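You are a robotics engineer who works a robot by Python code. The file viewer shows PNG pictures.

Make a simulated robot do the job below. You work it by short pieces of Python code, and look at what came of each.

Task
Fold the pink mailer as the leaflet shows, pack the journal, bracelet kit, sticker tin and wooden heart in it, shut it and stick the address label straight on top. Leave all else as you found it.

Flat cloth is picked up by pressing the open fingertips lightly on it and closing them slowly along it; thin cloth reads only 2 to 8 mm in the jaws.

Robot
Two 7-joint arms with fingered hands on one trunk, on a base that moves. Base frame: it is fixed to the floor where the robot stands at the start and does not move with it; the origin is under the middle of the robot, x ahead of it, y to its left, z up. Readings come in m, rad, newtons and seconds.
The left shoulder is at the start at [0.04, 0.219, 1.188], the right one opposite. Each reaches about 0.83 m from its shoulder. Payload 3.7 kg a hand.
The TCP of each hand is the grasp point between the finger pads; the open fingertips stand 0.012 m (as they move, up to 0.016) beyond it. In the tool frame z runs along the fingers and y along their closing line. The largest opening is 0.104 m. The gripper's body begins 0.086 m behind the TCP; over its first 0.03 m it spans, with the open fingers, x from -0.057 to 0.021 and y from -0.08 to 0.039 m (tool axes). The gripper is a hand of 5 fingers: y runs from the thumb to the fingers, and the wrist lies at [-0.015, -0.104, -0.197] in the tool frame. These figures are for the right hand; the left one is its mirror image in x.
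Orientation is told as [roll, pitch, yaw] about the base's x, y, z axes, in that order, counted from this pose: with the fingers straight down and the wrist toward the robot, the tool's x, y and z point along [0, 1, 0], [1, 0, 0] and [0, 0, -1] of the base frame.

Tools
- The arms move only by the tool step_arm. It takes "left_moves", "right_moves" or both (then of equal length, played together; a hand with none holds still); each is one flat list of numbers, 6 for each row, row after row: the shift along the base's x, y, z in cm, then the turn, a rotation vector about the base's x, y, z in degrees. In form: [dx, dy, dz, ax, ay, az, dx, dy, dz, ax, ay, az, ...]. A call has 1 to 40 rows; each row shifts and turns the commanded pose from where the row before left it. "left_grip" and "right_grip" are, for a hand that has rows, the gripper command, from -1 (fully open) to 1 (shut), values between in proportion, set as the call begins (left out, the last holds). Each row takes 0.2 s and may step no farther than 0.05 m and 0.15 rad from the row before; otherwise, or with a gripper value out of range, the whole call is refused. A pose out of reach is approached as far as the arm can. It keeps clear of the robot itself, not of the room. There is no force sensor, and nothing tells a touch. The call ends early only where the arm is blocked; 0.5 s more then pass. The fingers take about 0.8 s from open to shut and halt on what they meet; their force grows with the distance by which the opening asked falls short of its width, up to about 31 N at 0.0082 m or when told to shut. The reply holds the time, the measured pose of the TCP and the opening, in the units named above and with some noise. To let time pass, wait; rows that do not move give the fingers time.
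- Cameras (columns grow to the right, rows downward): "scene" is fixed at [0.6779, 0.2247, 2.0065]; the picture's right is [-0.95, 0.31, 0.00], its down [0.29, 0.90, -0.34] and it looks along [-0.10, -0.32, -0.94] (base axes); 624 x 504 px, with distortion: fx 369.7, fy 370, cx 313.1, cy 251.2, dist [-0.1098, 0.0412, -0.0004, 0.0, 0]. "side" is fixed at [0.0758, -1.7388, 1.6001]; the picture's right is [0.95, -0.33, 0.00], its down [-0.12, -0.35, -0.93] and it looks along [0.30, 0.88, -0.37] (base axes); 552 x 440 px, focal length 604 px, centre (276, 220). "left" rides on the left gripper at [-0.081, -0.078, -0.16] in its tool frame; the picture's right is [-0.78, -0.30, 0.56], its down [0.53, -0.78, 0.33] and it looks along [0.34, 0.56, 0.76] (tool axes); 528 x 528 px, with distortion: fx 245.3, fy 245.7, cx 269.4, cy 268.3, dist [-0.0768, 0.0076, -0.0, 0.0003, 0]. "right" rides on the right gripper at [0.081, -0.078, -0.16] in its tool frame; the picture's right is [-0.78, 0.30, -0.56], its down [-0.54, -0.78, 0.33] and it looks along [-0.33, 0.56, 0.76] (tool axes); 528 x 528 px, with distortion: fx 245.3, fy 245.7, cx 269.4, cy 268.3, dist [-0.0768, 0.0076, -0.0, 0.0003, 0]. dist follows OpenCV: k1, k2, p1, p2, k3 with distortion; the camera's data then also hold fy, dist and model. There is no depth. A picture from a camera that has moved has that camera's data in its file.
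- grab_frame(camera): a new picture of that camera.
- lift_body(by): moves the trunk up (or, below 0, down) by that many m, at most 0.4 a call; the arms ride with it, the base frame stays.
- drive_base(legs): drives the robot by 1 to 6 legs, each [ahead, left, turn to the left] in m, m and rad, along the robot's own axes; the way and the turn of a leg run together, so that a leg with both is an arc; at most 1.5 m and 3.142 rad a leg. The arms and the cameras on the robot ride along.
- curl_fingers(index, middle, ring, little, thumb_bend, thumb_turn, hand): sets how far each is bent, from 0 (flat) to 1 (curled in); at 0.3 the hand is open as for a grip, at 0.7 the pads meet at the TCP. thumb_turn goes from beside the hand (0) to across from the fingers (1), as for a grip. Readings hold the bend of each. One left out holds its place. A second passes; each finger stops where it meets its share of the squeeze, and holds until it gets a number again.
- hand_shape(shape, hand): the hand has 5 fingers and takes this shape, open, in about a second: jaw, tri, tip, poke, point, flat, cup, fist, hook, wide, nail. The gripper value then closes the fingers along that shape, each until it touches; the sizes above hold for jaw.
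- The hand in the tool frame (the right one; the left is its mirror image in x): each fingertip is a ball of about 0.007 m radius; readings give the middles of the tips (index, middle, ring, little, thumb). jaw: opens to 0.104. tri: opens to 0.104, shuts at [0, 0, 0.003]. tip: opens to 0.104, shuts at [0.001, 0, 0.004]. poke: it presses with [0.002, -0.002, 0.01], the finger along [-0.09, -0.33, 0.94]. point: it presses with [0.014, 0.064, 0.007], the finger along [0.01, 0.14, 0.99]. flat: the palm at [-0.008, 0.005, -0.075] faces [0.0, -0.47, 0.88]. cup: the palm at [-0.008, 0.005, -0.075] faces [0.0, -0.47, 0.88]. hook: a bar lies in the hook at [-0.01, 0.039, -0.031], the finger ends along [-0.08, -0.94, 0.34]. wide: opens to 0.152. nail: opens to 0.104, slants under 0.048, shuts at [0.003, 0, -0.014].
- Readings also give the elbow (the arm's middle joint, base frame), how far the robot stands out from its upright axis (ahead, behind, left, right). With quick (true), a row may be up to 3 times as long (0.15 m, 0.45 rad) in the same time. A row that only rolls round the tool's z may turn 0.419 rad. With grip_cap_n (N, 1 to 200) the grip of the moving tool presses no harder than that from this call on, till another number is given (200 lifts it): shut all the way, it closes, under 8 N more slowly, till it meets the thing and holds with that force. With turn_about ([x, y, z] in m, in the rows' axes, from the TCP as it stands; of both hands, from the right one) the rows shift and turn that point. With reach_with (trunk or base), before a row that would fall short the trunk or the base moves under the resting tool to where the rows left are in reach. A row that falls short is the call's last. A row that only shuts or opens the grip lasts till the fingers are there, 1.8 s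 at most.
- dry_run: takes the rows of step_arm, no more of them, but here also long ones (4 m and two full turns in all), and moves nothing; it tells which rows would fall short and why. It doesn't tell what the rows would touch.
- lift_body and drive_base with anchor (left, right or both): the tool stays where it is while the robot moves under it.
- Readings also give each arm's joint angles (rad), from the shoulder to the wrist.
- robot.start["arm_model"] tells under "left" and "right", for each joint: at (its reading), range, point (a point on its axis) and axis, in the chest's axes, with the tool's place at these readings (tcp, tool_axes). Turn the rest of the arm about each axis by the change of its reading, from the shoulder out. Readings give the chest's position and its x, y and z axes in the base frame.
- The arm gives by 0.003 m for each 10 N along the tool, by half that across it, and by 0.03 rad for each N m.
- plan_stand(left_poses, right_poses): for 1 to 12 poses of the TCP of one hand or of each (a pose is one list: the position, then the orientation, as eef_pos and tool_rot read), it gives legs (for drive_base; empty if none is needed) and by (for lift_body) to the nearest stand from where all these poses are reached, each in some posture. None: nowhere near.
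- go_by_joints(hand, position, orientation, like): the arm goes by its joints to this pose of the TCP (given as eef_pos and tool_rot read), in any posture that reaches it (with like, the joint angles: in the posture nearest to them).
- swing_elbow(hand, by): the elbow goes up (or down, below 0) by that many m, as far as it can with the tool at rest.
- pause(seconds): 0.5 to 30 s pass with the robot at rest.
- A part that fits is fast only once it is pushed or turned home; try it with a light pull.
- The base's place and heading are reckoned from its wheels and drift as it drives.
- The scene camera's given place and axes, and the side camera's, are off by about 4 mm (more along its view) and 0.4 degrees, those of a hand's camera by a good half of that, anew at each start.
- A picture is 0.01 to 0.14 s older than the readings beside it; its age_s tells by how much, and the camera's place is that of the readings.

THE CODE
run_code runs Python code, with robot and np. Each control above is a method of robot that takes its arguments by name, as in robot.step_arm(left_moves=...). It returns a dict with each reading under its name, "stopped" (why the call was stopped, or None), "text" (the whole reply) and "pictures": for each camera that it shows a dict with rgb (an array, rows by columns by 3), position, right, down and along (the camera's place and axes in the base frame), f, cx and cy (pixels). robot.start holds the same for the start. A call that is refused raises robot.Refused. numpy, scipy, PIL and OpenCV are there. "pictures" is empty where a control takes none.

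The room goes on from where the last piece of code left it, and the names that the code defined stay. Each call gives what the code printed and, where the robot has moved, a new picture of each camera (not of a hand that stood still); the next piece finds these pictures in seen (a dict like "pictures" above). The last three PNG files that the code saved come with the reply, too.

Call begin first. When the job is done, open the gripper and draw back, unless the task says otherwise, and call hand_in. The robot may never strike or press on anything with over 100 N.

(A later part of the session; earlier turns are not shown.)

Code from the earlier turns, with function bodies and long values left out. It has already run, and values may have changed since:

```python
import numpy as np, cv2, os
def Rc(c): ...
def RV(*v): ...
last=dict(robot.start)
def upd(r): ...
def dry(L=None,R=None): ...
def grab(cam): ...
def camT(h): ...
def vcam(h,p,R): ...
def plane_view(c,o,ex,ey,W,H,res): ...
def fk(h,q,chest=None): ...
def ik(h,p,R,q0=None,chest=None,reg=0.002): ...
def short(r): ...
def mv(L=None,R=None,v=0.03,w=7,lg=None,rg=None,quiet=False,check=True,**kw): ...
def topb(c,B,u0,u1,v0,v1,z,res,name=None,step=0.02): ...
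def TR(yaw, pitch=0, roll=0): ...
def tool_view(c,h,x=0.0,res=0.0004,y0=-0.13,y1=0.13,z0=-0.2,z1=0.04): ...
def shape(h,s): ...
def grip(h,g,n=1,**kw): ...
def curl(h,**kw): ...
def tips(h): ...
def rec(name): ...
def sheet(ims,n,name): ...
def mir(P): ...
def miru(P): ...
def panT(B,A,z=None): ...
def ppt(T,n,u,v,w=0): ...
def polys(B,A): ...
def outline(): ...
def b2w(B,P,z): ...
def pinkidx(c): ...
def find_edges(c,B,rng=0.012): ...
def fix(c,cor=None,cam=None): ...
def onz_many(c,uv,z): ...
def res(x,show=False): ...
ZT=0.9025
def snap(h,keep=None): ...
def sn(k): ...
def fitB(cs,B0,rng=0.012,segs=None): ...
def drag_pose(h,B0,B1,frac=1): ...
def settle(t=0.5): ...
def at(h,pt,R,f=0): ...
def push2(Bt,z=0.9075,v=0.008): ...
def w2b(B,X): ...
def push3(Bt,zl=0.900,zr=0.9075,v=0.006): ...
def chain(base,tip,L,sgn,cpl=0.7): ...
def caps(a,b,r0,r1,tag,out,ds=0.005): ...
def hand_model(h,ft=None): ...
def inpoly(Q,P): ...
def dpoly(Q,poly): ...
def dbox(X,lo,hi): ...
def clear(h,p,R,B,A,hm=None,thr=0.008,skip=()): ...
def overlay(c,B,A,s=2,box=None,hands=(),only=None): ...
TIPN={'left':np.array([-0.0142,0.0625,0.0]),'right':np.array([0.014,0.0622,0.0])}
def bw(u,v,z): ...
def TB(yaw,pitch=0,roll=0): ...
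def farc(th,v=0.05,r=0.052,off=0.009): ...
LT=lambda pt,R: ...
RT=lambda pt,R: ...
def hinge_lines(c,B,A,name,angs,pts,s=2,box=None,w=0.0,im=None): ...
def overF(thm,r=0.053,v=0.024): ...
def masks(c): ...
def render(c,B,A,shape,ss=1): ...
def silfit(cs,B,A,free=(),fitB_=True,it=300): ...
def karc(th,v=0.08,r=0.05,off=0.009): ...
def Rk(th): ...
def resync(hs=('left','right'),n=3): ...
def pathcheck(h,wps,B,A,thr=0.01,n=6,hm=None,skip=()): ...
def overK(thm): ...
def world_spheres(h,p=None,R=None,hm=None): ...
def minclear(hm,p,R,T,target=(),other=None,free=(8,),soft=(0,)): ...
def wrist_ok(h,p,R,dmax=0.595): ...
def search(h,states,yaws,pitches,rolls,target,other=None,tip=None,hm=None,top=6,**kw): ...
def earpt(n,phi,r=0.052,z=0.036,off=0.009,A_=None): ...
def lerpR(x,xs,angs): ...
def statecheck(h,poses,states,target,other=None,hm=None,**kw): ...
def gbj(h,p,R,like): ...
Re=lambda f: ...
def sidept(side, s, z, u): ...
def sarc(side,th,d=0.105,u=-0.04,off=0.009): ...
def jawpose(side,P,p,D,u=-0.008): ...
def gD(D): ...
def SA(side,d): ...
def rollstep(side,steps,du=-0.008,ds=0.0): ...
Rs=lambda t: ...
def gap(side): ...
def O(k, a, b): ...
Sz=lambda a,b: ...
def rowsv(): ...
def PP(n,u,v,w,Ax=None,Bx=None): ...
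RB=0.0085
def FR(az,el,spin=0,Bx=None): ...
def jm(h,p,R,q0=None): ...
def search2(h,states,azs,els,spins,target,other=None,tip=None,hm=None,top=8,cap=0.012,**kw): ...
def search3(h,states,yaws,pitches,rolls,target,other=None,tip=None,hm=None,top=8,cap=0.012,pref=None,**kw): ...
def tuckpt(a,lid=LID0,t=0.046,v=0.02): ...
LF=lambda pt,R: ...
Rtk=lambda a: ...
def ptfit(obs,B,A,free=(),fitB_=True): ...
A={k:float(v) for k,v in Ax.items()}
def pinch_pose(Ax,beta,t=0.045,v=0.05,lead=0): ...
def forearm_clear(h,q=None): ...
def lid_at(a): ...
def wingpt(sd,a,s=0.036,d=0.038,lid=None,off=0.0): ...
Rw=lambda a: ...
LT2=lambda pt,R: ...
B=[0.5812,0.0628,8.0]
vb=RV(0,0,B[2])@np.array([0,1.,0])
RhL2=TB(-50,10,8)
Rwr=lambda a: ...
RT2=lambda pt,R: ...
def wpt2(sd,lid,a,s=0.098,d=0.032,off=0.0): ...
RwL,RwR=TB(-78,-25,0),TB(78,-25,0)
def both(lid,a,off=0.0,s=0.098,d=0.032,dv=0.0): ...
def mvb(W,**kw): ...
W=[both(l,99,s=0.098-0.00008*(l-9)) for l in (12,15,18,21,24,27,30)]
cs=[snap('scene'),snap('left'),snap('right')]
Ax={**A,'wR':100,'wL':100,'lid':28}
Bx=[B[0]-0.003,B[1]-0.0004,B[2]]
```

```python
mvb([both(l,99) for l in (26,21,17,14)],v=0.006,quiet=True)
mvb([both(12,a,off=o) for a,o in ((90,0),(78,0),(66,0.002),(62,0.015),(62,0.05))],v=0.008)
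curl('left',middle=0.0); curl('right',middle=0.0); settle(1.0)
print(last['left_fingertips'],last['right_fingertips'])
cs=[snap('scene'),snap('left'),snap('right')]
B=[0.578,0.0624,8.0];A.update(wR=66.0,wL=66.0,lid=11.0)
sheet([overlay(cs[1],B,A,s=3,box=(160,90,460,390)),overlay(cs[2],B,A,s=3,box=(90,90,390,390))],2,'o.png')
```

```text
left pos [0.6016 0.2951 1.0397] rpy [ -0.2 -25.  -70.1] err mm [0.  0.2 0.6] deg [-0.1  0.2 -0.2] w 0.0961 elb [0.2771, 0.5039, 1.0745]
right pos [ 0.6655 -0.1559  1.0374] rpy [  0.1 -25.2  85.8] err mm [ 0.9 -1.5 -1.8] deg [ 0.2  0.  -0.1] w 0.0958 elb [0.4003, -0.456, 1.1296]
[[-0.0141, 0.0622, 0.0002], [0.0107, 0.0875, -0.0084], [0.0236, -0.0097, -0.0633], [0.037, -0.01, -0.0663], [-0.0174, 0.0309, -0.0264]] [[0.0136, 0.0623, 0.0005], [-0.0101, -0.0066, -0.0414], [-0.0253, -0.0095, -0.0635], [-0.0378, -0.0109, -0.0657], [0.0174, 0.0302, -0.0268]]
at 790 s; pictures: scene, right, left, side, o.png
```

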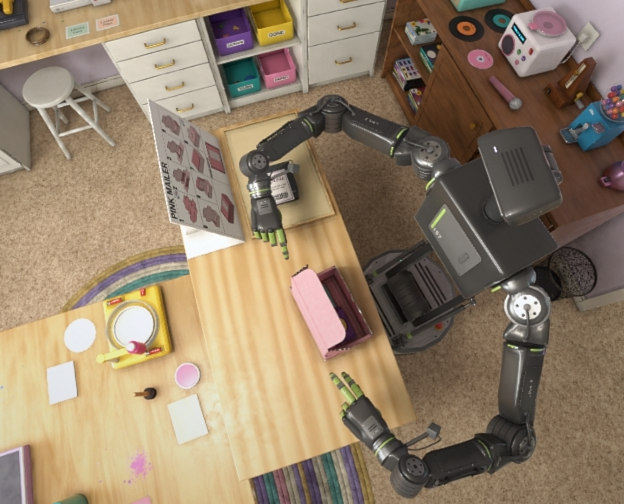

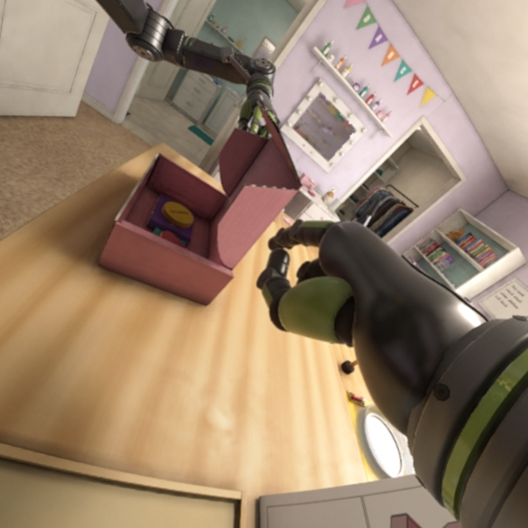

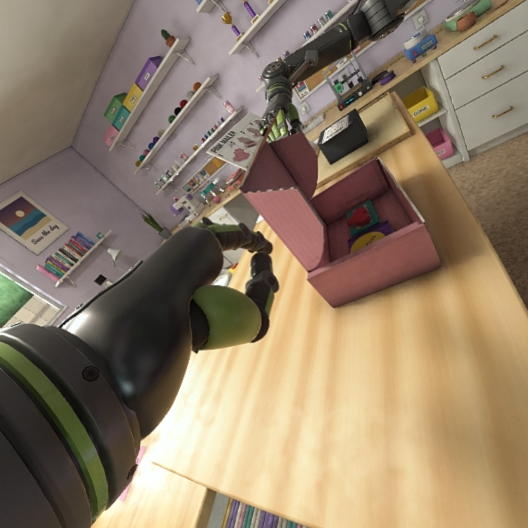

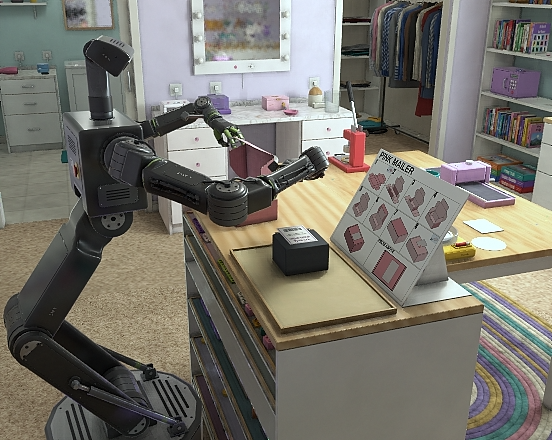

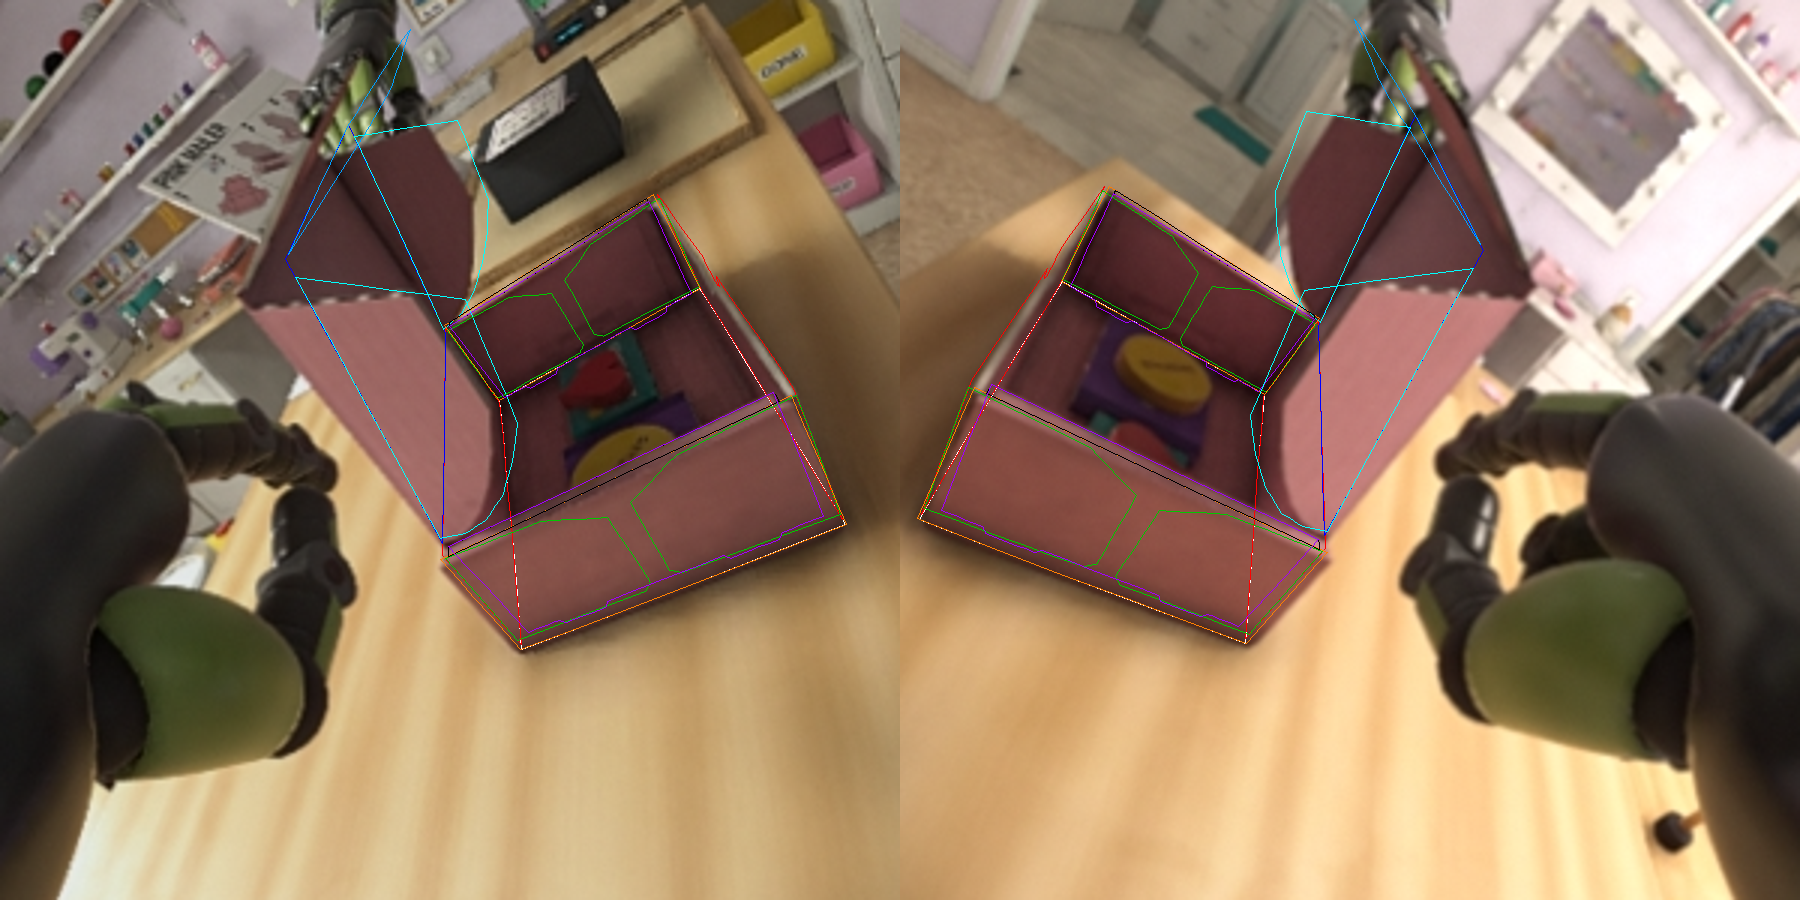

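```python
print(last['left_bend'],last['right_bend'])
curl('right',middle=1.0)
curl('right',thumb_bend=0.45,thumb_turn=0.6); print(last['right_fingertips'])
curl('right',middle=0.0); settle(1.0)
curl('right',thumb_bend=1.0,thumb_turn=0.87); curl('left',middle=0.0); settle(1.0)
print(last['left_bend'],last['right_bend'])
print(last['left_fingertips'],last['right_fingertips'])
```

```text
[0.29, 0.14, 1.0, 1.0, 0.91, 0.94] [0.29, 0.9, 1.0, 1.0, 0.98, 0.87]
[[0.0136, 0.0623, 0.0005], [-0.0086, -0.0078, -0.0566], [-0.0253, -0.0095, -0.0635], [-0.0378, -0.0109, -0.0657], [0.0255, 0.0058, -0.007]]
[0.29, 0.0, 1.0, 1.0, 0.91, 0.93] [0.29, 0.72, 1.0, 1.0, 1.0, 0.88]
[[-0.0141, 0.0622, 0.0002], [0.0107, 0.1058, -0.0202], [0.0236, -0.0097, -0.0633], [0.037, -0.01, -0.0663], [-0.0174, 0.0309, -0.0264]] [[0.0136, 0.0623, 0.0005], [-0.0105, 0.0156, -0.0126], [-0.0253, -0.0095, -0.0635], [-0.0367, -0.01, -0.067], [0.0167, 0.0306, -0.0226]]
at 798 s; pictures: scene, side
```

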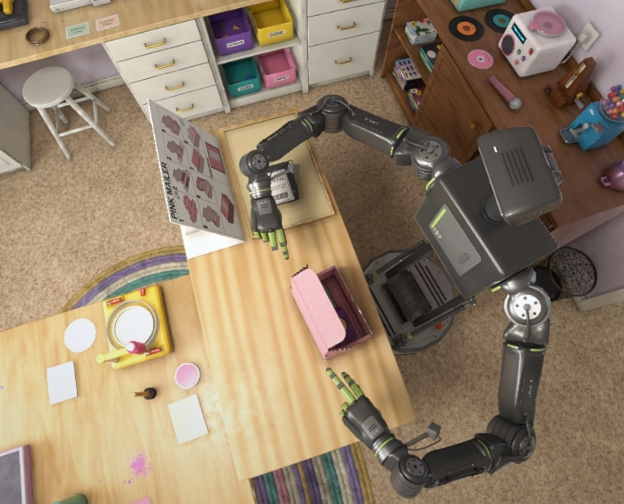

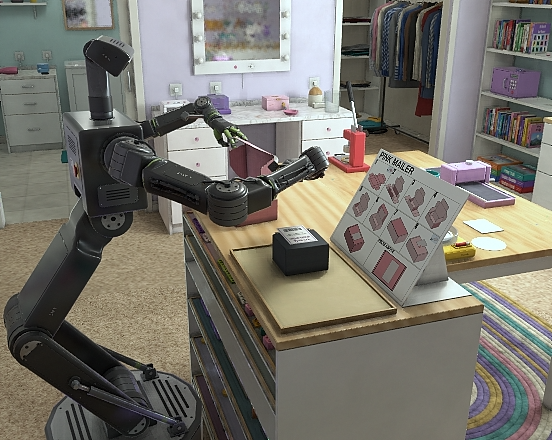

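```python
upd(robot.step_arm(right_moves=[0]*6,grip_cap_n=200))
for i in range(3):
    curl('right',middle=0.0)
    print(last['right_bend'])
    if last['right_bend'][1]<0.02: break
settle(0.5)
print(last['left_fingertips'],last['right_fingertips'])
cs=[snap('scene'),snap('left'),snap('right')]
B=[0.5785,0.0624,8.0];A.update(wR=66.0,wL=66.0,lid=2.0,tuck=61.0)
sheet([overlay(cs[1],B,A,s=3,box=(160,90,460,390)),overlay(cs[2],B,A,s=3,box=(90,90,390,390))],2,'o.png')
```

```text
[0.29, 0.14, 1.0, 1.0, 1.0, 0.96]
[0.29, 0.01, 1.0, 1.0, 0.97, 0.96]
[[-0.0141, 0.0622, 0.0002], [0.0107, 0.1058, -0.0202], [0.0236, -0.0097, -0.0633], [0.037, -0.01, -0.0663], [-0.0174, 0.0309, -0.0264]] [[0.0136, 0.0623, 0.0005], [-0.0107, 0.1063, -0.0201], [-0.0253, -0.0095, -0.0635], [-0.0367, -0.01, -0.067], [0.0166, 0.0357, -0.0335]]
at 802 s; pictures: scene, right, side, o.png
```

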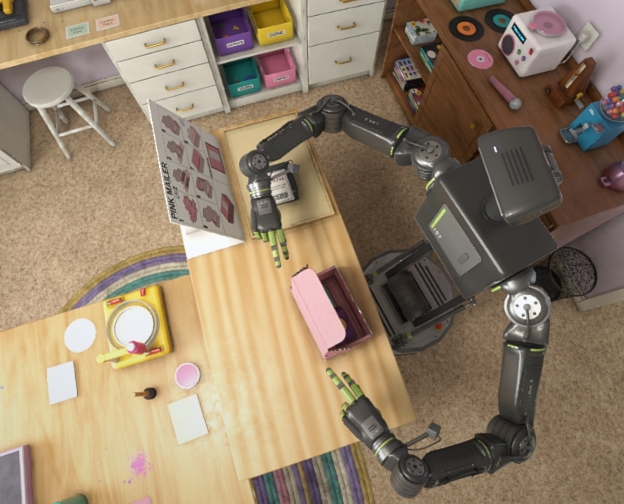

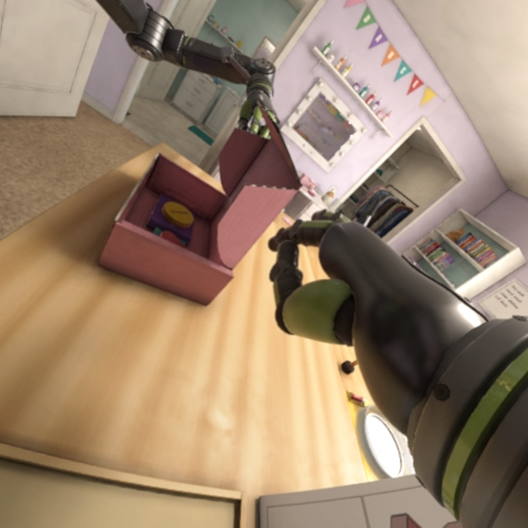

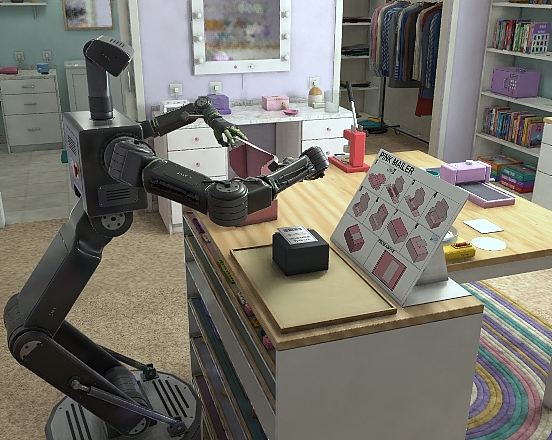

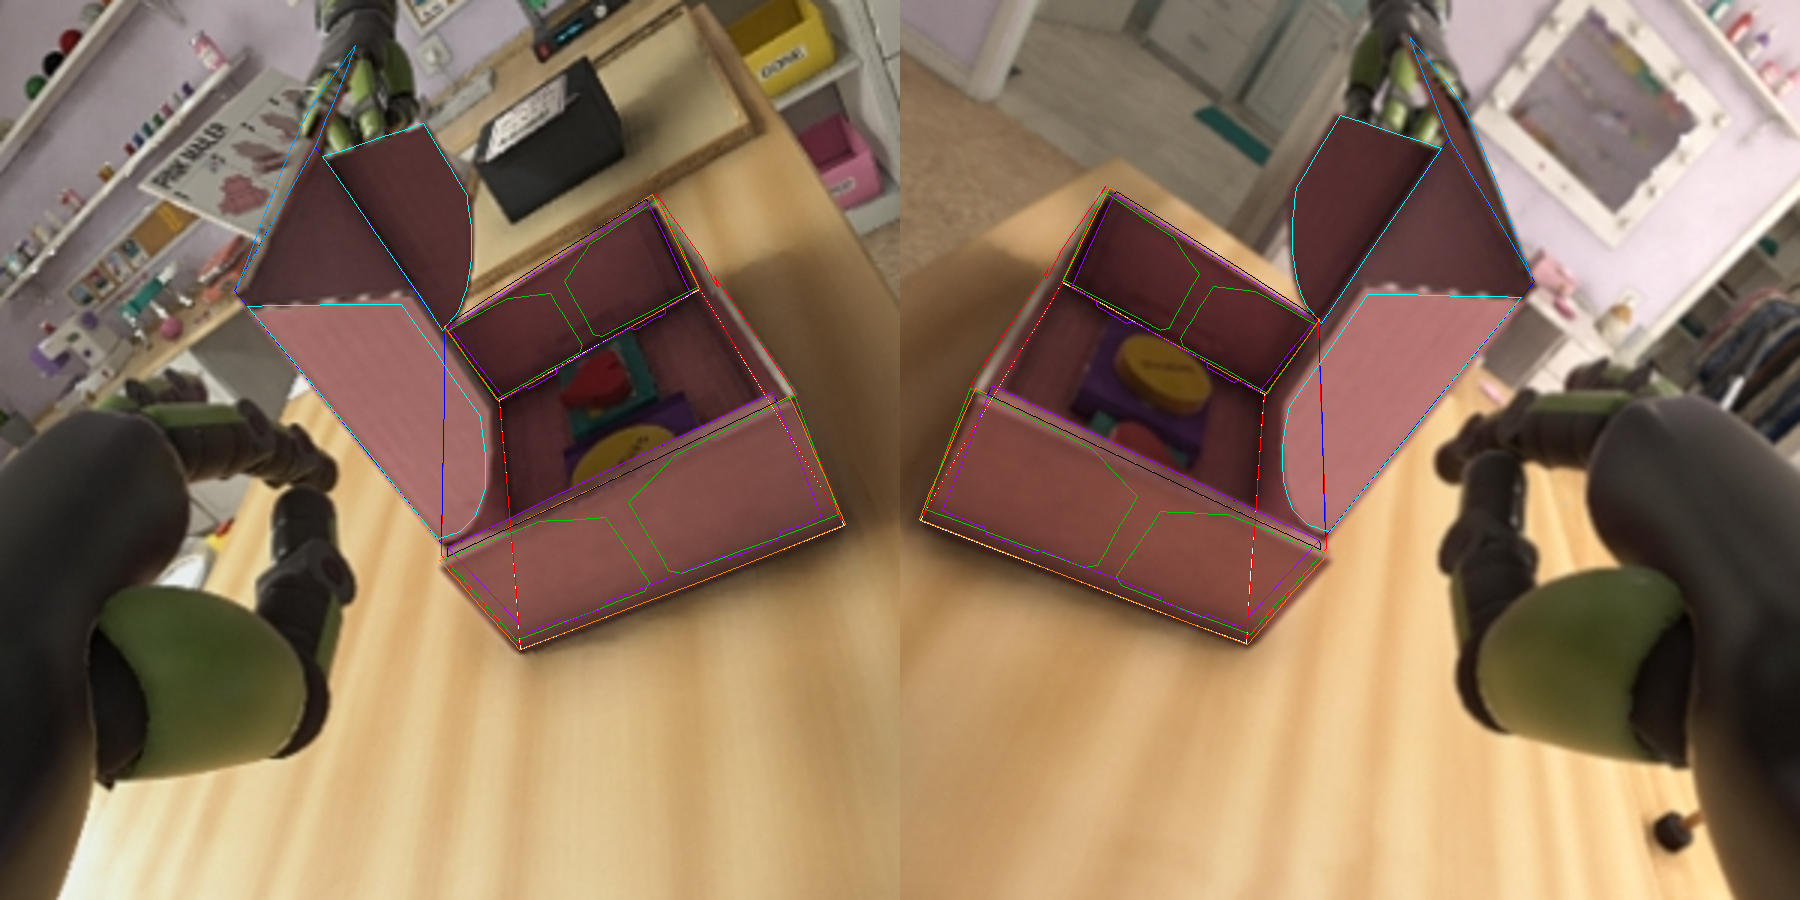

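```python
ub=RV(0,0,B[2])@np.array([1.,0,0]); vb=RV(0,0,B[2])@np.array([0,1.,0])
TI={'left':np.array([-0.0141,0.0622,0.0002]),'right':np.array([0.0138,0.0622,0.0002])}
TM={'left':np.array([0.0107,0.106,-0.0202]),'right':np.array([-0.0107,0.106,-0.0202])}
def two(h,l,sm,wa=97,gap=0.0,out=0.0,Bx=None,rho=None,verbose=False,yaw=84,pitch=-25):
    Bx=B if Bx is None else Bx;sd=1 if h=='left' else -1
    rho=np.interp(l,[2,35],[16,0]) if rho is None else rho
    R=RV(*(vb*rho))@TB(-sd*yaw,pitch,0)
    T=panT(Bx,{**A,'lid':l},ZT-0.0012)['lid'];dl=T[:3,:3].T@R@(TI[h]-TM[h])
    wi=-RB-gap+dl[2];a=np.radians(wa-90)
    vi=sd*(0.102+RB/np.cos(a)-wi*np.tan(a)+out)
    pi=(T@np.array([0.14+sm+dl[0],vi,wi,1]))[:3]
    if verbose: print(h,l,'index s %.3f d %.3f  middle v %.3f  zi %.3f'%(sm+dl[0],wi,vi-dl[1],pi[2]-ZT))
    return pi-R@TI[h],R
SM=lambda l:np.interp(l,[2,35,50,66],[0.128,0.108,0.108,0.118])
for l in (2,10,20,35,50,60,66):
    for h in ('left','right'):
        p,R=two(h,l,SM(l),verbose=(h=='left'))
        print('    ',clear(h,p,R,B,{**A,'lid':l,'wL':97,'wR':97},thr=0.006),jm(h,p,R)[1:])
```

```text
left 2 index s 0.101 d 0.029  middle v 0.079  zi 0.168
     [('lid', 'middle', -0.4), ('lid', 'mtip', 0.3), ('tuck', 'middle', 2.0), ('tuck', 'mtip', 5.7), ('wL', 'index', 3.3), ('wL', 'middle', -0.1), ('wL', 'itip', 0.3)] (np.float64(1.1715927659276488e-05), np.float64(0.5630225443871351))
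     [('lid', 'middle', -0.3), ('lid', 'mtip', 0.3), ('tuck', 'middle', 2.0), ('tuck', 'mtip', 5.7), ('wR', 'index', 3.1), ('wR', 'middle', -0.0), ('wR', 'itip', 0.1)] (np.float64(1.1764546297778288e-05), np.float64(0.4795347136896839))
left 10 index s 0.099 d 0.031  middle v 0.078  zi 0.160
     [('lid', 'middle', 0.0), ('lid', 'mtip', 0.3), ('tuck', 'middle', 5.3), ('wL', 'index', 3.3), ('wL', 'middle', 0.0), ('wL', 'itip', 0.3)] (np.float64(7.202873480285834e-06), np.float64(0.6300706496943249))
     [('lid', 'middle', 0.1), ('lid', 'mtip', 0.3), ('tuck', 'middle', 5.2), ('wR', 'index', 3.1), ('wR', 'middle', 0.1), ('wR', 'itip', 0.1)] (np.float64(6.874587797173438e-06), np.float64(0.49443348599262915))
left 20 index s 0.097 d 0.033  middle v 0.078  zi 0.147
     [('lid', 'middle', 0.4), ('lid', 'mtip', 0.2), ('wL', 'index', 3.3), ('wL', 'middle', 0.6), ('wL', 'itip', 0.3)] (np.float64(6.4754733626761735e-06), np.float64(0.7137269143683731))
     [('lid', 'middle', 0.4), ('lid', 'mtip', 0.3), ('wR', 'index', 3.1), ('wR', 'middle', 0.7), ('wR', 'itip', 0.1)] (np.float64(6.007948774535866e-06), np.float64(0.512965539664938))
left 35 index s 0.094 d 0.036  middle v 0.078  zi 0.124
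     [('lid', 'middle', 0.5), ('lid', 'mtip', 0.2), ('wL', 'index', 3.2), ('wL', 'middle', 1.4), ('wL', 'itip', 0.3)] (np.float64(1.3063370837735286e-05), np.float64(0.7169365088979025))
     [('lid', 'middle', 0.6), ('lid', 'mtip', 0.3), ('wR', 'index', 3.1), ('wR', 'middle', 1.6), ('wR', 'itip', 0.1)] (np.float64(1.1954866133667076e-05), np.float64(0.5364261110490198))
left 50 index s 0.106 d 0.038  middle v 0.078  zi 0.106
     [('lid', 'middle', 0.8), ('lid', 'mtip', 0.2), ('wL', 'index', 3.2), ('wL', 'middle', 2.9), ('wL', 'itip', 0.3)] (np.float64(1.8730181015202578e-05), np.float64(0.6336387031033477))
     [('lid', 'middle', 0.9), ('lid', 'mtip', 0.3), ('wR', 'index', 3.0), ('wR', 'middle', 3.1), ('wR', 'itip', 0.1)] (np.float64(1.6364164358441134e-05), np.float64(0.5302263918942893))
left 60 index s 0.120 d 0.037  middle v 0.078  zi 0.095
     [('lid', 'middle', 1.0), ('lid', 'mtip', 0.2), ('wL', 'index', 3.3), ('wL', 'middle', 3.8), ('wL', 'itip', 0.5)] (np.float64(2.343841107723135e-05), np.float64(0.5724755775025339))
     [('lid', 'middle', 1.1), ('lid', 'mtip', 0.3), ('wR', 'index', 3.1), ('wR', 'middle', 4.0), ('wR', 'itip', 0.2)] (np.float64(1.9683731683938414e-05), np.float64(0.5234207048634549))
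left 66 index s 0.128 d 0.037  middle v 0.078  zi 0.086
     [('lid', 'middle', 1.1), ('lid', 'mtip', 0.2), ('wL', 'middle', 4.3), ('wL', 'itip', 4.5)] (np.float64(2.6331464097102524e-05), np.float64(0.5424297623761285))
     [('lid', 'middle', 1.2), ('lid', 'mtip', 0.3), ('wR', 'middle', 4.4), ('wR', 'itip', 4.0)] (np.float64(2.1616212987092733e-05), np.float64(0.519126725441593))
at 802 s; pictures: none, as the robot has not moved
```

```python
SM=lambda l:np.interp(l,[2,35,50,62],[0.128,0.106,0.102,0.099])
def two2(l,**kw): return (two('left',l,SM(l),**kw),two('right',l,SM(l),**kw))
W=[two2(2.5,gap=0.004,out=0.07),two2(2.5,gap=0.004,out=0.024)]
pathcheck('left',[w[0] for w in W],B,A,thr=0.006);pathcheck('right',[w[1] for w in W],B,A,thr=0.006)
mvb(W,v=0.015)
mvb([two2(3,gap=0.002,out=0.012),two2(4,gap=0.001,out=0.0)],v=0.004)
mvb([two2(l) for l in (7,10,13,16,19,22)],v=0.005)
print(w2b(B,tips('left')[:2]),w2b(B,tips('right')[:2]))
cs=[snap('scene'),snap('left'),snap('right')]
Ax={**A,'wR':97,'wL':97,'lid':21}
sheet([overlay(cs[1],B,Ax,s=3,box=(140,100,440,400)),overlay(cs[2],B,Ax,s=3,box=(110,100,410,400))],2,'o.png')
```

```text
left near: {(1, 'lid', 'middle'): 4.6, (1, 'lid', 'mtip'): 3.2, (1, 'wL', 'middle'): 4.6, (1, 'wL', 'mtip'): 3.2}
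right near: {(1, 'lid', 'middle'): 4.4, (1, 'lid', 'mtip'): 3.3, (1, 'wR', 'middle'): 4.4, (1, 'wR', 'mtip'): 3.3}
left pos [0.5952 0.2561 1.0427] rpy [-17.  -22.5 -69.2] err mm [1.2 0.6 0.2] deg [-0.1  0.  -0. ] w 0.0271 elb [0.3234, 0.4773, 1.0807]
right pos [ 0.647  -0.1186  1.0418] rpy [ 17.  -22.4  84.9] err mm [ 0.4  0.3 -0.7] deg [ 0.  -0.  -0.3] w 0.0281 elb [0.4399, -0.4235, 1.1325]
left pos [0.5918 0.2321 1.042 ] rpy [-16.3 -22.5 -69.5] err mm [-0.1  1.6  1. ] deg [ 0.1  0.1 -0.1] w 0.0259 elb [0.328, 0.475, 1.077]
right pos [ 0.638  -0.0974  1.0404] rpy [ 16.2 -22.7  85.2] err mm [ 0.3 -1.9 -0.6] deg [ 0.2 -0.  -0.2] w 0.0278 elb [0.4407, -0.4214, 1.129]
left pos [0.5659 0.2262 1.0197] rpy [ -6.9 -24.1 -73. ] err mm [ 0.5 -0.   0.9] deg [0.  0.1 0.1] w 0.0267 elb [0.2871, 0.4905, 1.0624]
right pos [ 0.6116 -0.1015  1.0196] rpy [  7.  -24.2  89. ] err mm [ 0.5 -2.8  0.8] deg [ 0.1  0.2 -0.1] w 0.0279 elb [0.4094, -0.45, 1.1219]
[[0.0062 0.1075 0.1437]
 [0.0371 0.0782 0.1776]] [[ 0.005  -0.1098  0.1429]
 [ 0.0367 -0.0818  0.1742]]
at 809 s; pictures: scene, right, left, side, o.png
```

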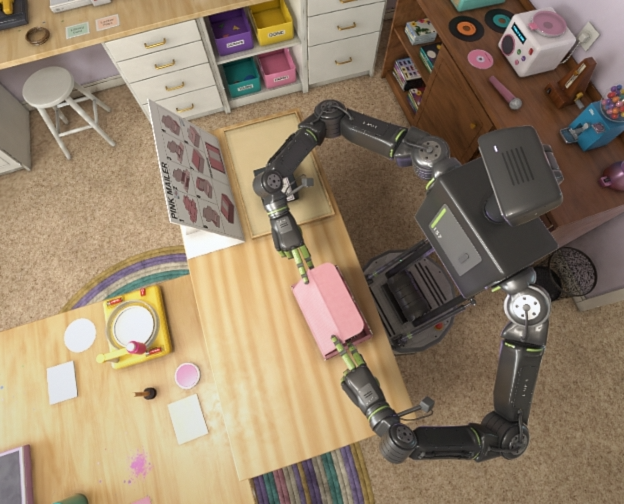

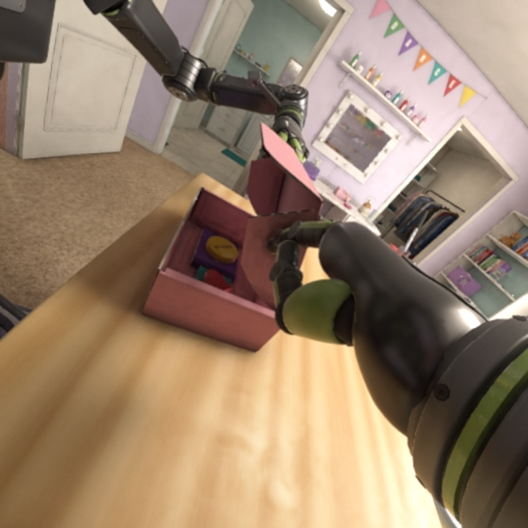

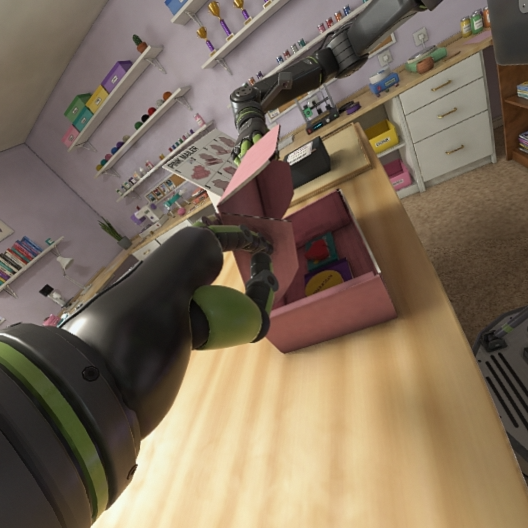

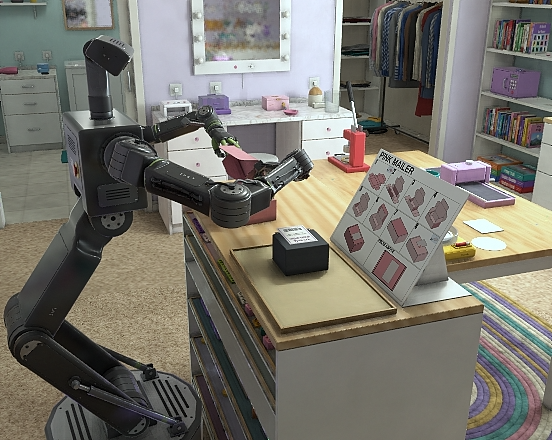

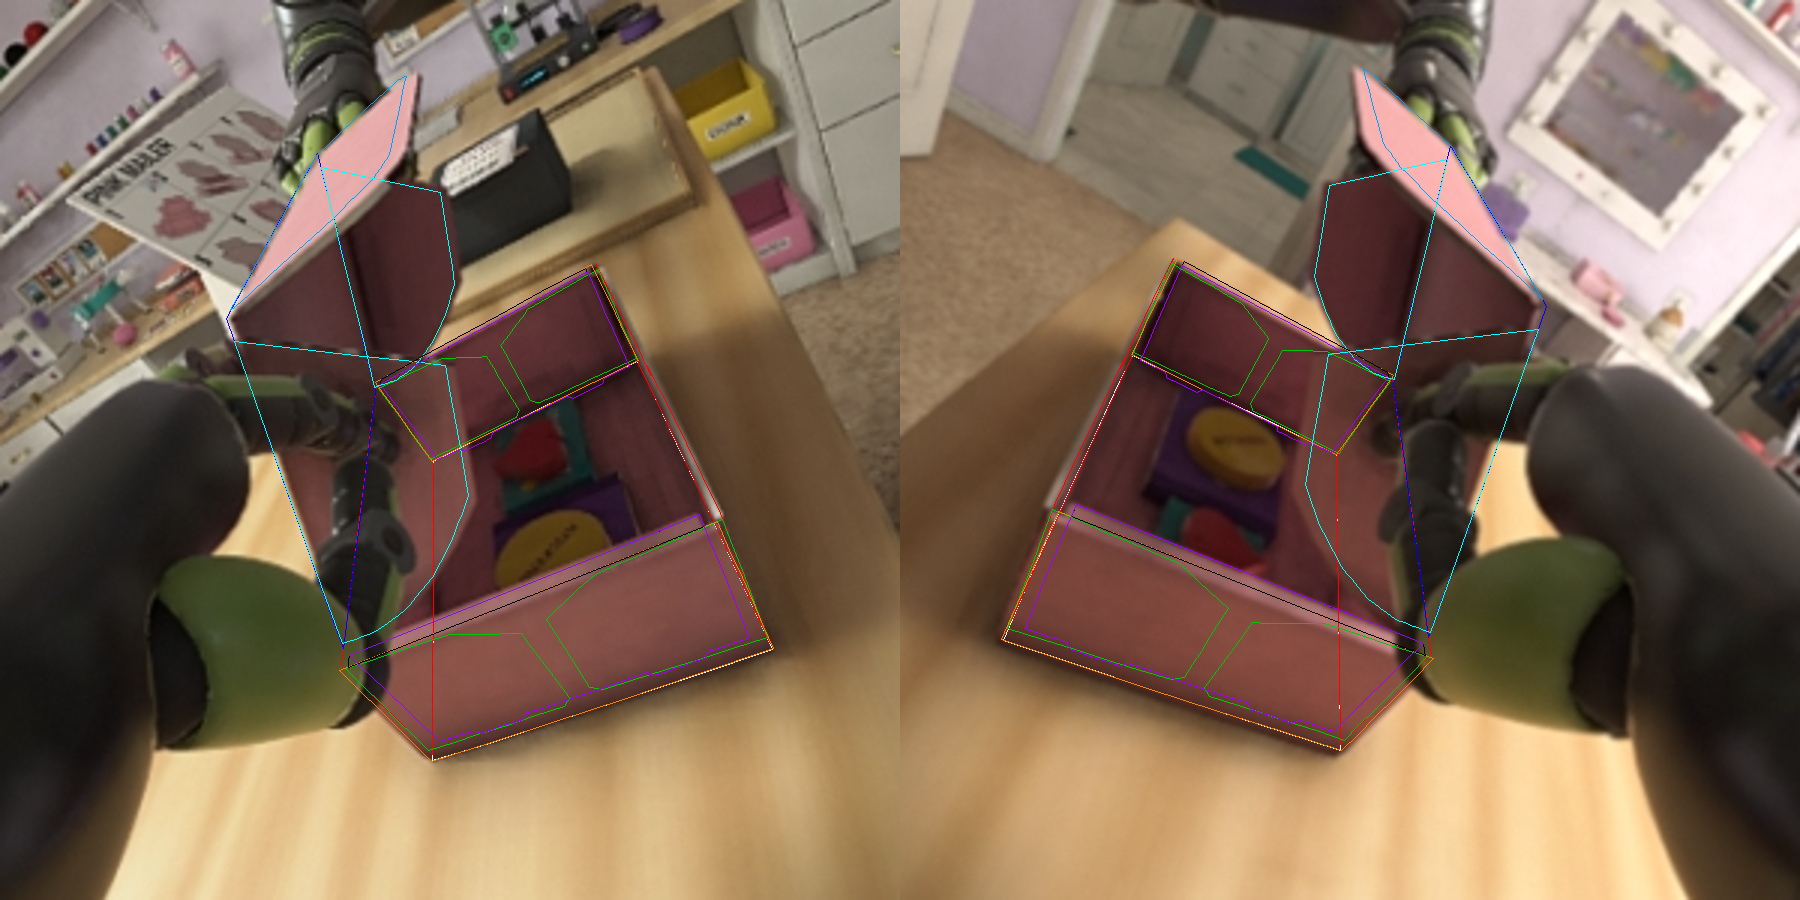

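```python
mvb([two2(l) for l in (25,28,31,34,37,40,43,46)],v=0.005)
print(w2b(B,tips('left')[:2]),w2b(B,tips('right')[:2]))
cs=[snap('scene'),snap('left'),snap('right')]
Ax={**A,'wR':97,'wL':97,'lid':46}
sheet([overlay(cs[1],B,Ax,s=3,box=(140,100,440,400)),overlay(cs[2],B,Ax,s=3,box=(110,100,410,400))],2,'o.png')
```

```text
left pos [0.5392 0.2229 0.9865] rpy [  0.  -25.4 -76. ] err mm [-0.2  0.8  2.1] deg [-0.4 -0.1  0. ] w 0.0265 elb [0.2426, 0.5055, 1.0546]
right pos [ 0.5838 -0.1037  0.9836] rpy [  0.2 -24.9  91.8] err mm [-1.1 -1.8 -0.8] deg [-0.1  0.2 -0.1] w 0.0279 elb [0.3803, -0.4702, 1.1166]
[[-0.0247  0.1084  0.109 ]
 [ 0.0036  0.0785  0.1471]] [[-0.0255 -0.108   0.106 ]
 [ 0.0025 -0.0783  0.1469]]
at 813 s; pictures: scene, right, left, side, o.png
```

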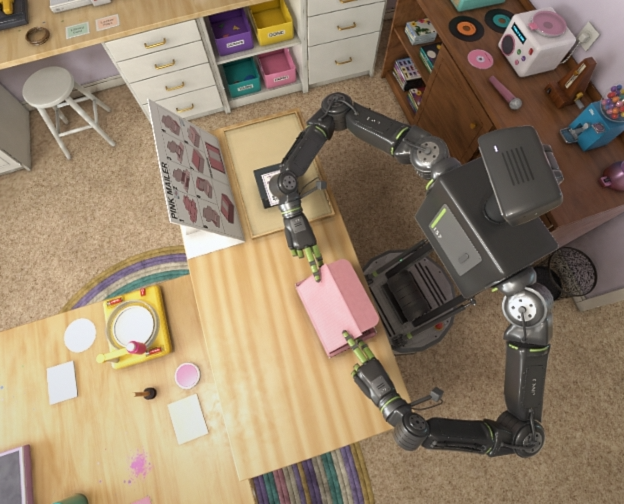

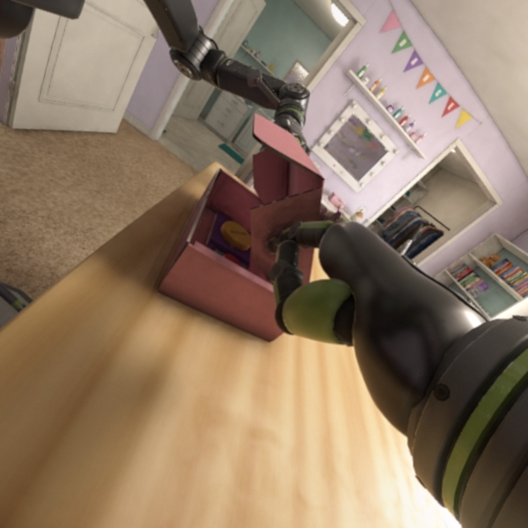

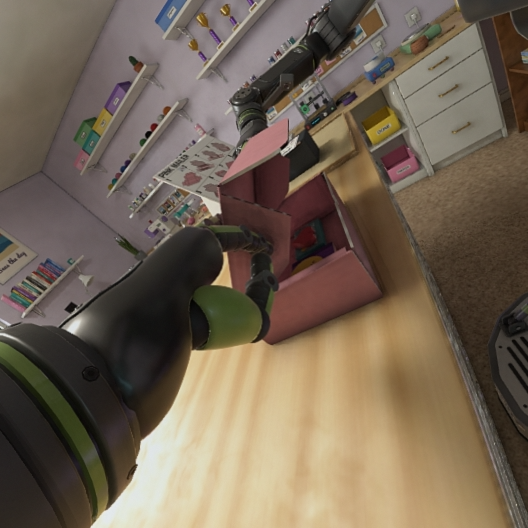

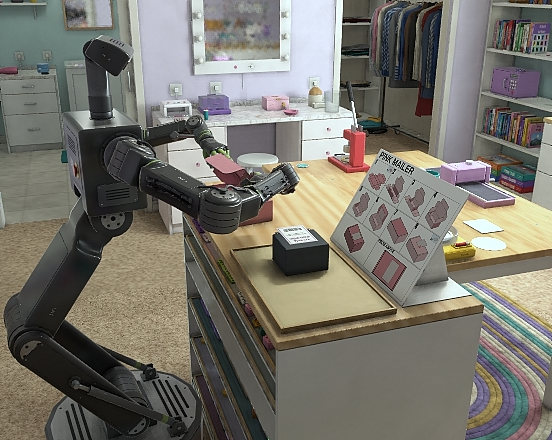

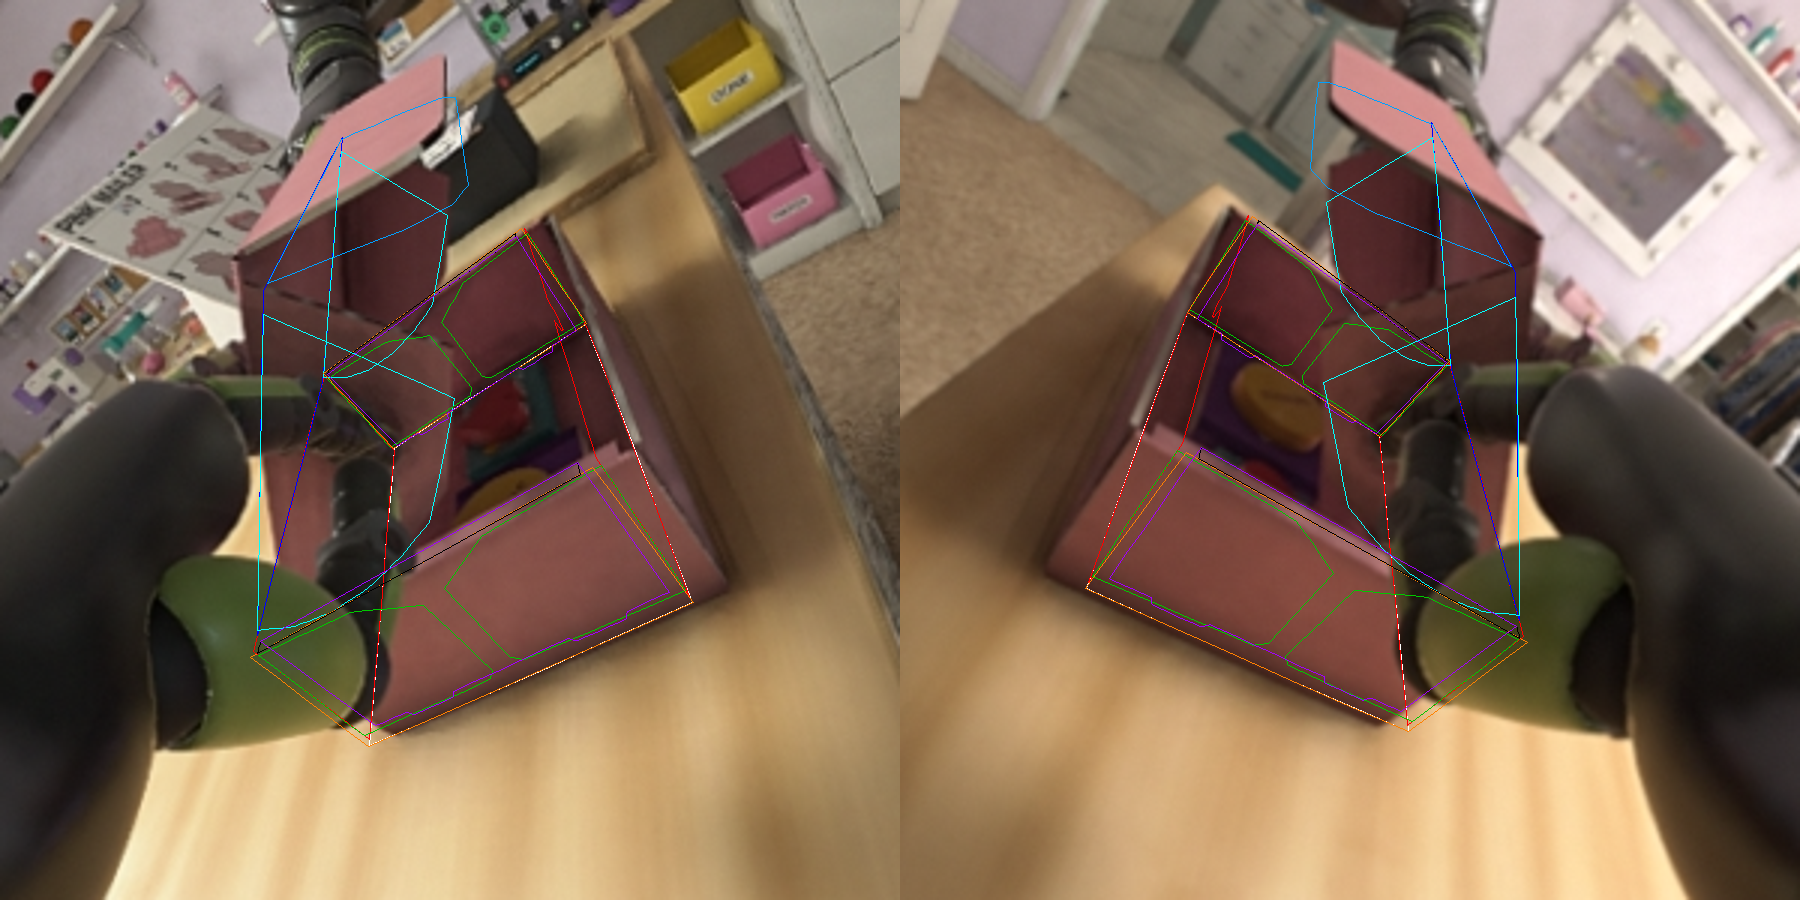

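```python
cl,cr=cs[1],cs[2]
obs=[(cl,'F',-0.1405,0.11,352.7,246.7),(cl,'base',-0.0715,0.113,382.7,296),(cl,'lid',0.279,0.102,219,187.3),(cl,'wL',0.25,0.16,290.7,215),(cl,'F',-0.1405,-0.11,324,172.7),
(cr,'F',-0.1405,-0.11,188.3,241.7),(cr,'base',-0.0715,-0.113,158.7,290.7),(cr,'lid',0.279,-0.102,323.3,179.3),(cr,'wR',0.25,-0.16,250.7,207.3)]
Bx,Ax=ptfit(obs,B,{**A,'lid':35,'wL':97,'wR':97},free=('lid','wL','wR'))
T=panT(Bx,Ax,ZT-0.0012)['lid']
for h in ('left','right'): print((tips(h)[:2]-T[:3,3])@T[:3,:3]-[0.14,0,0])
sheet([overlay(cs[1],Bx,Ax,s=3,box=(140,100,440,400)),overlay(cs[2],Bx,Ax,s=3,box=(110,100,410,400))],2,'o.png')
```

```text
pt [0.565  0.0607 7.7523] {'lid': 39.0, 'wL': 100.5, 'wR': 103.3} res [-0.3 -0.7  0.3 -0.2  0.1 -1.  -1.6  0.4 -1.7 -1.7  0.5 -1.9 -0.4 -0.6 -1.2  0.1  1.9  0.6]
[[ 0.0848  0.1081  0.0383]
 [ 0.0965  0.0784 -0.0078]]
[[ 0.0823 -0.1083  0.0401]
 [ 0.0965 -0.0784 -0.0074]]
at 813 s; pictures: o.png
```

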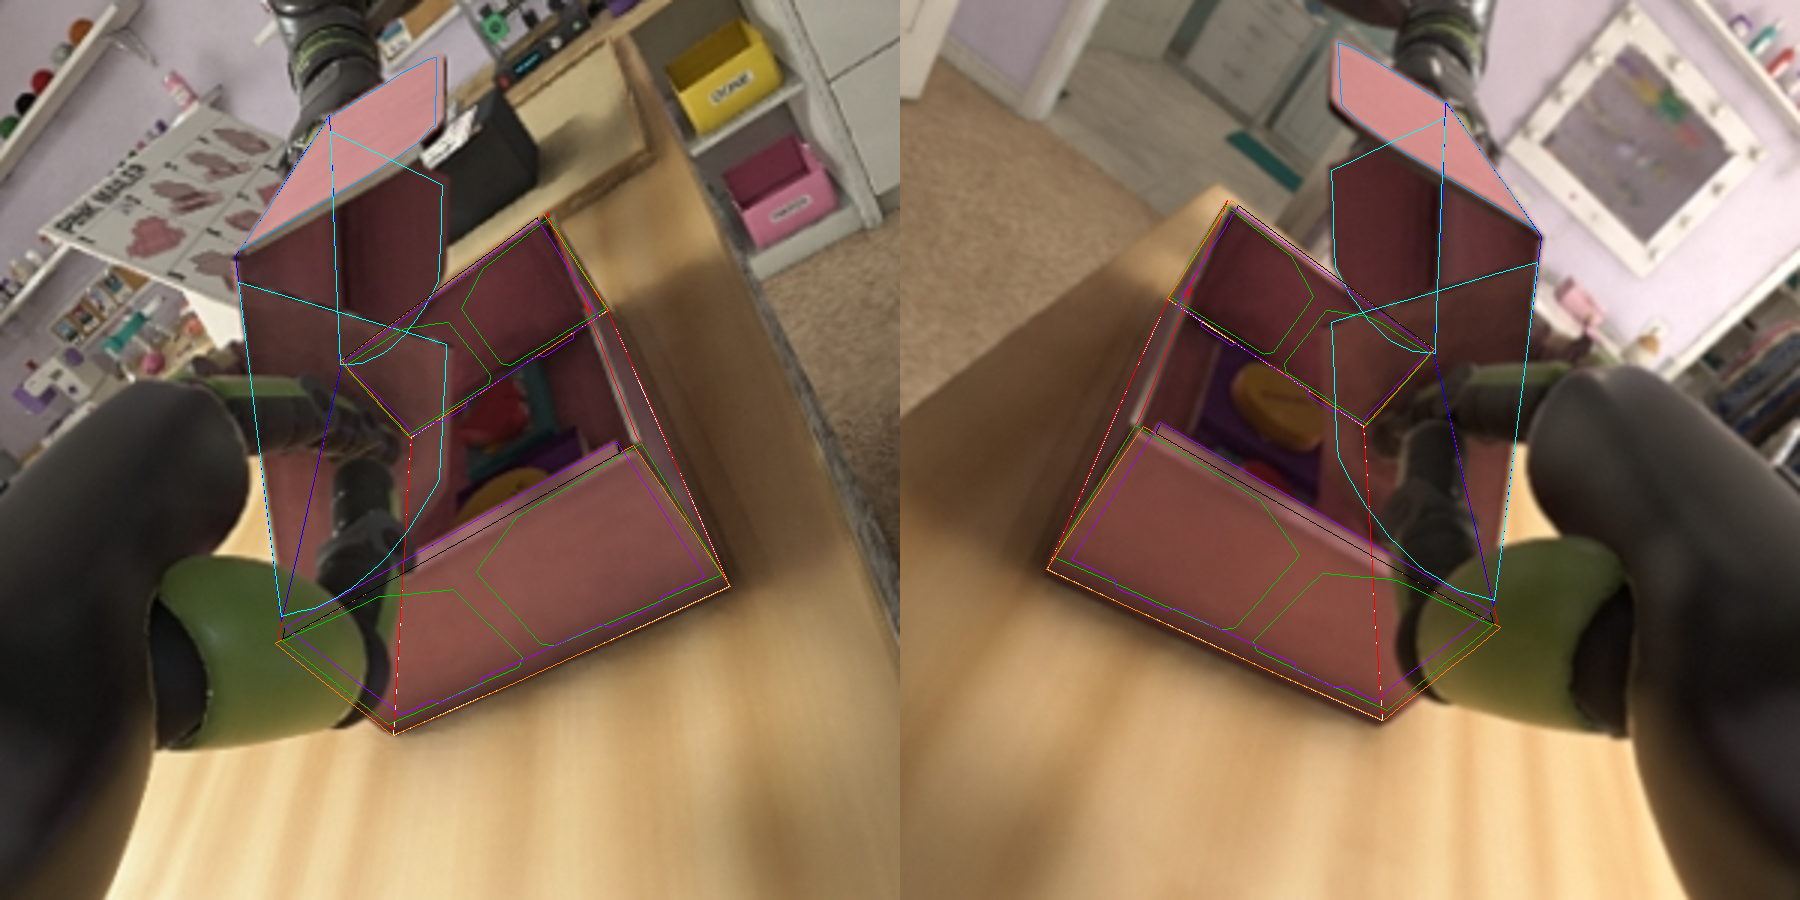

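```python
B=[0.565,0.0607,7.8]
def two3(l,sm=0.096,**kw): return (two('left',l,sm,**kw),two('right',l,sm,**kw))
W=[two3(l,wa=wa) for l,wa in ((41,96),(44,95),(47,94),(50,94),(53,94),(56,94),(59,94))]
print([clear(h,*W[-1][i],B,{**A,'lid':59,'wL':95,'wR':95},thr=0.012) for i,h in enumerate(('left','right'))])
mvb(W,v=0.005)
cs=[snap('scene'),snap('left'),snap('right')]
Ax={**A,'wR':95,'wL':95,'lid':58}
sheet([overlay(cs[1],B,Ax,s=3,box=(140,100,440,400)),overlay(cs[2],B,Ax,s=3,box=(110,100,410,400))],2,'o.png')
```

```text
[[('lid', 'middle', 0.7), ('lid', 'mtip', -0.1), ('wL', 'index', 5.3), ('wL', 'middle', 3.5), ('wL', 'itip', 2.4), ('oL', 'itip', 9.9), ('sL', 'itip', 9.5), ('iL', 'itip', 9.6)], [('lid', 'middle', 3.6), ('lid', 'mtip', 2.9), ('wR', 'index', 4.4), ('wR', 'middle', 5.7), ('wR', 'itip', 1.5), ('oR', 'itip', 10.5), ('sR', 'itip', 9.9), ('iR', 'itip', 10.0)]]
left pos [0.5174 0.2207 0.9634] rpy [ -0.1 -25.  -76. ] err mm [ 0.8 -0.4 -0. ] deg [-0.   0.   0.1] w 0.0265 elb [0.2219, 0.5124, 1.0567]
right pos [ 0.5611 -0.1075  0.9663] rpy [ -0.1 -25.2  91.6] err mm [-0.4 -0.7  2.9] deg [ 0.2 -0.1 -0.3] w 0.0279 elb [0.3615, -0.4814, 1.1178]
at 816 s; pictures: scene, right, left, side, o.png
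```

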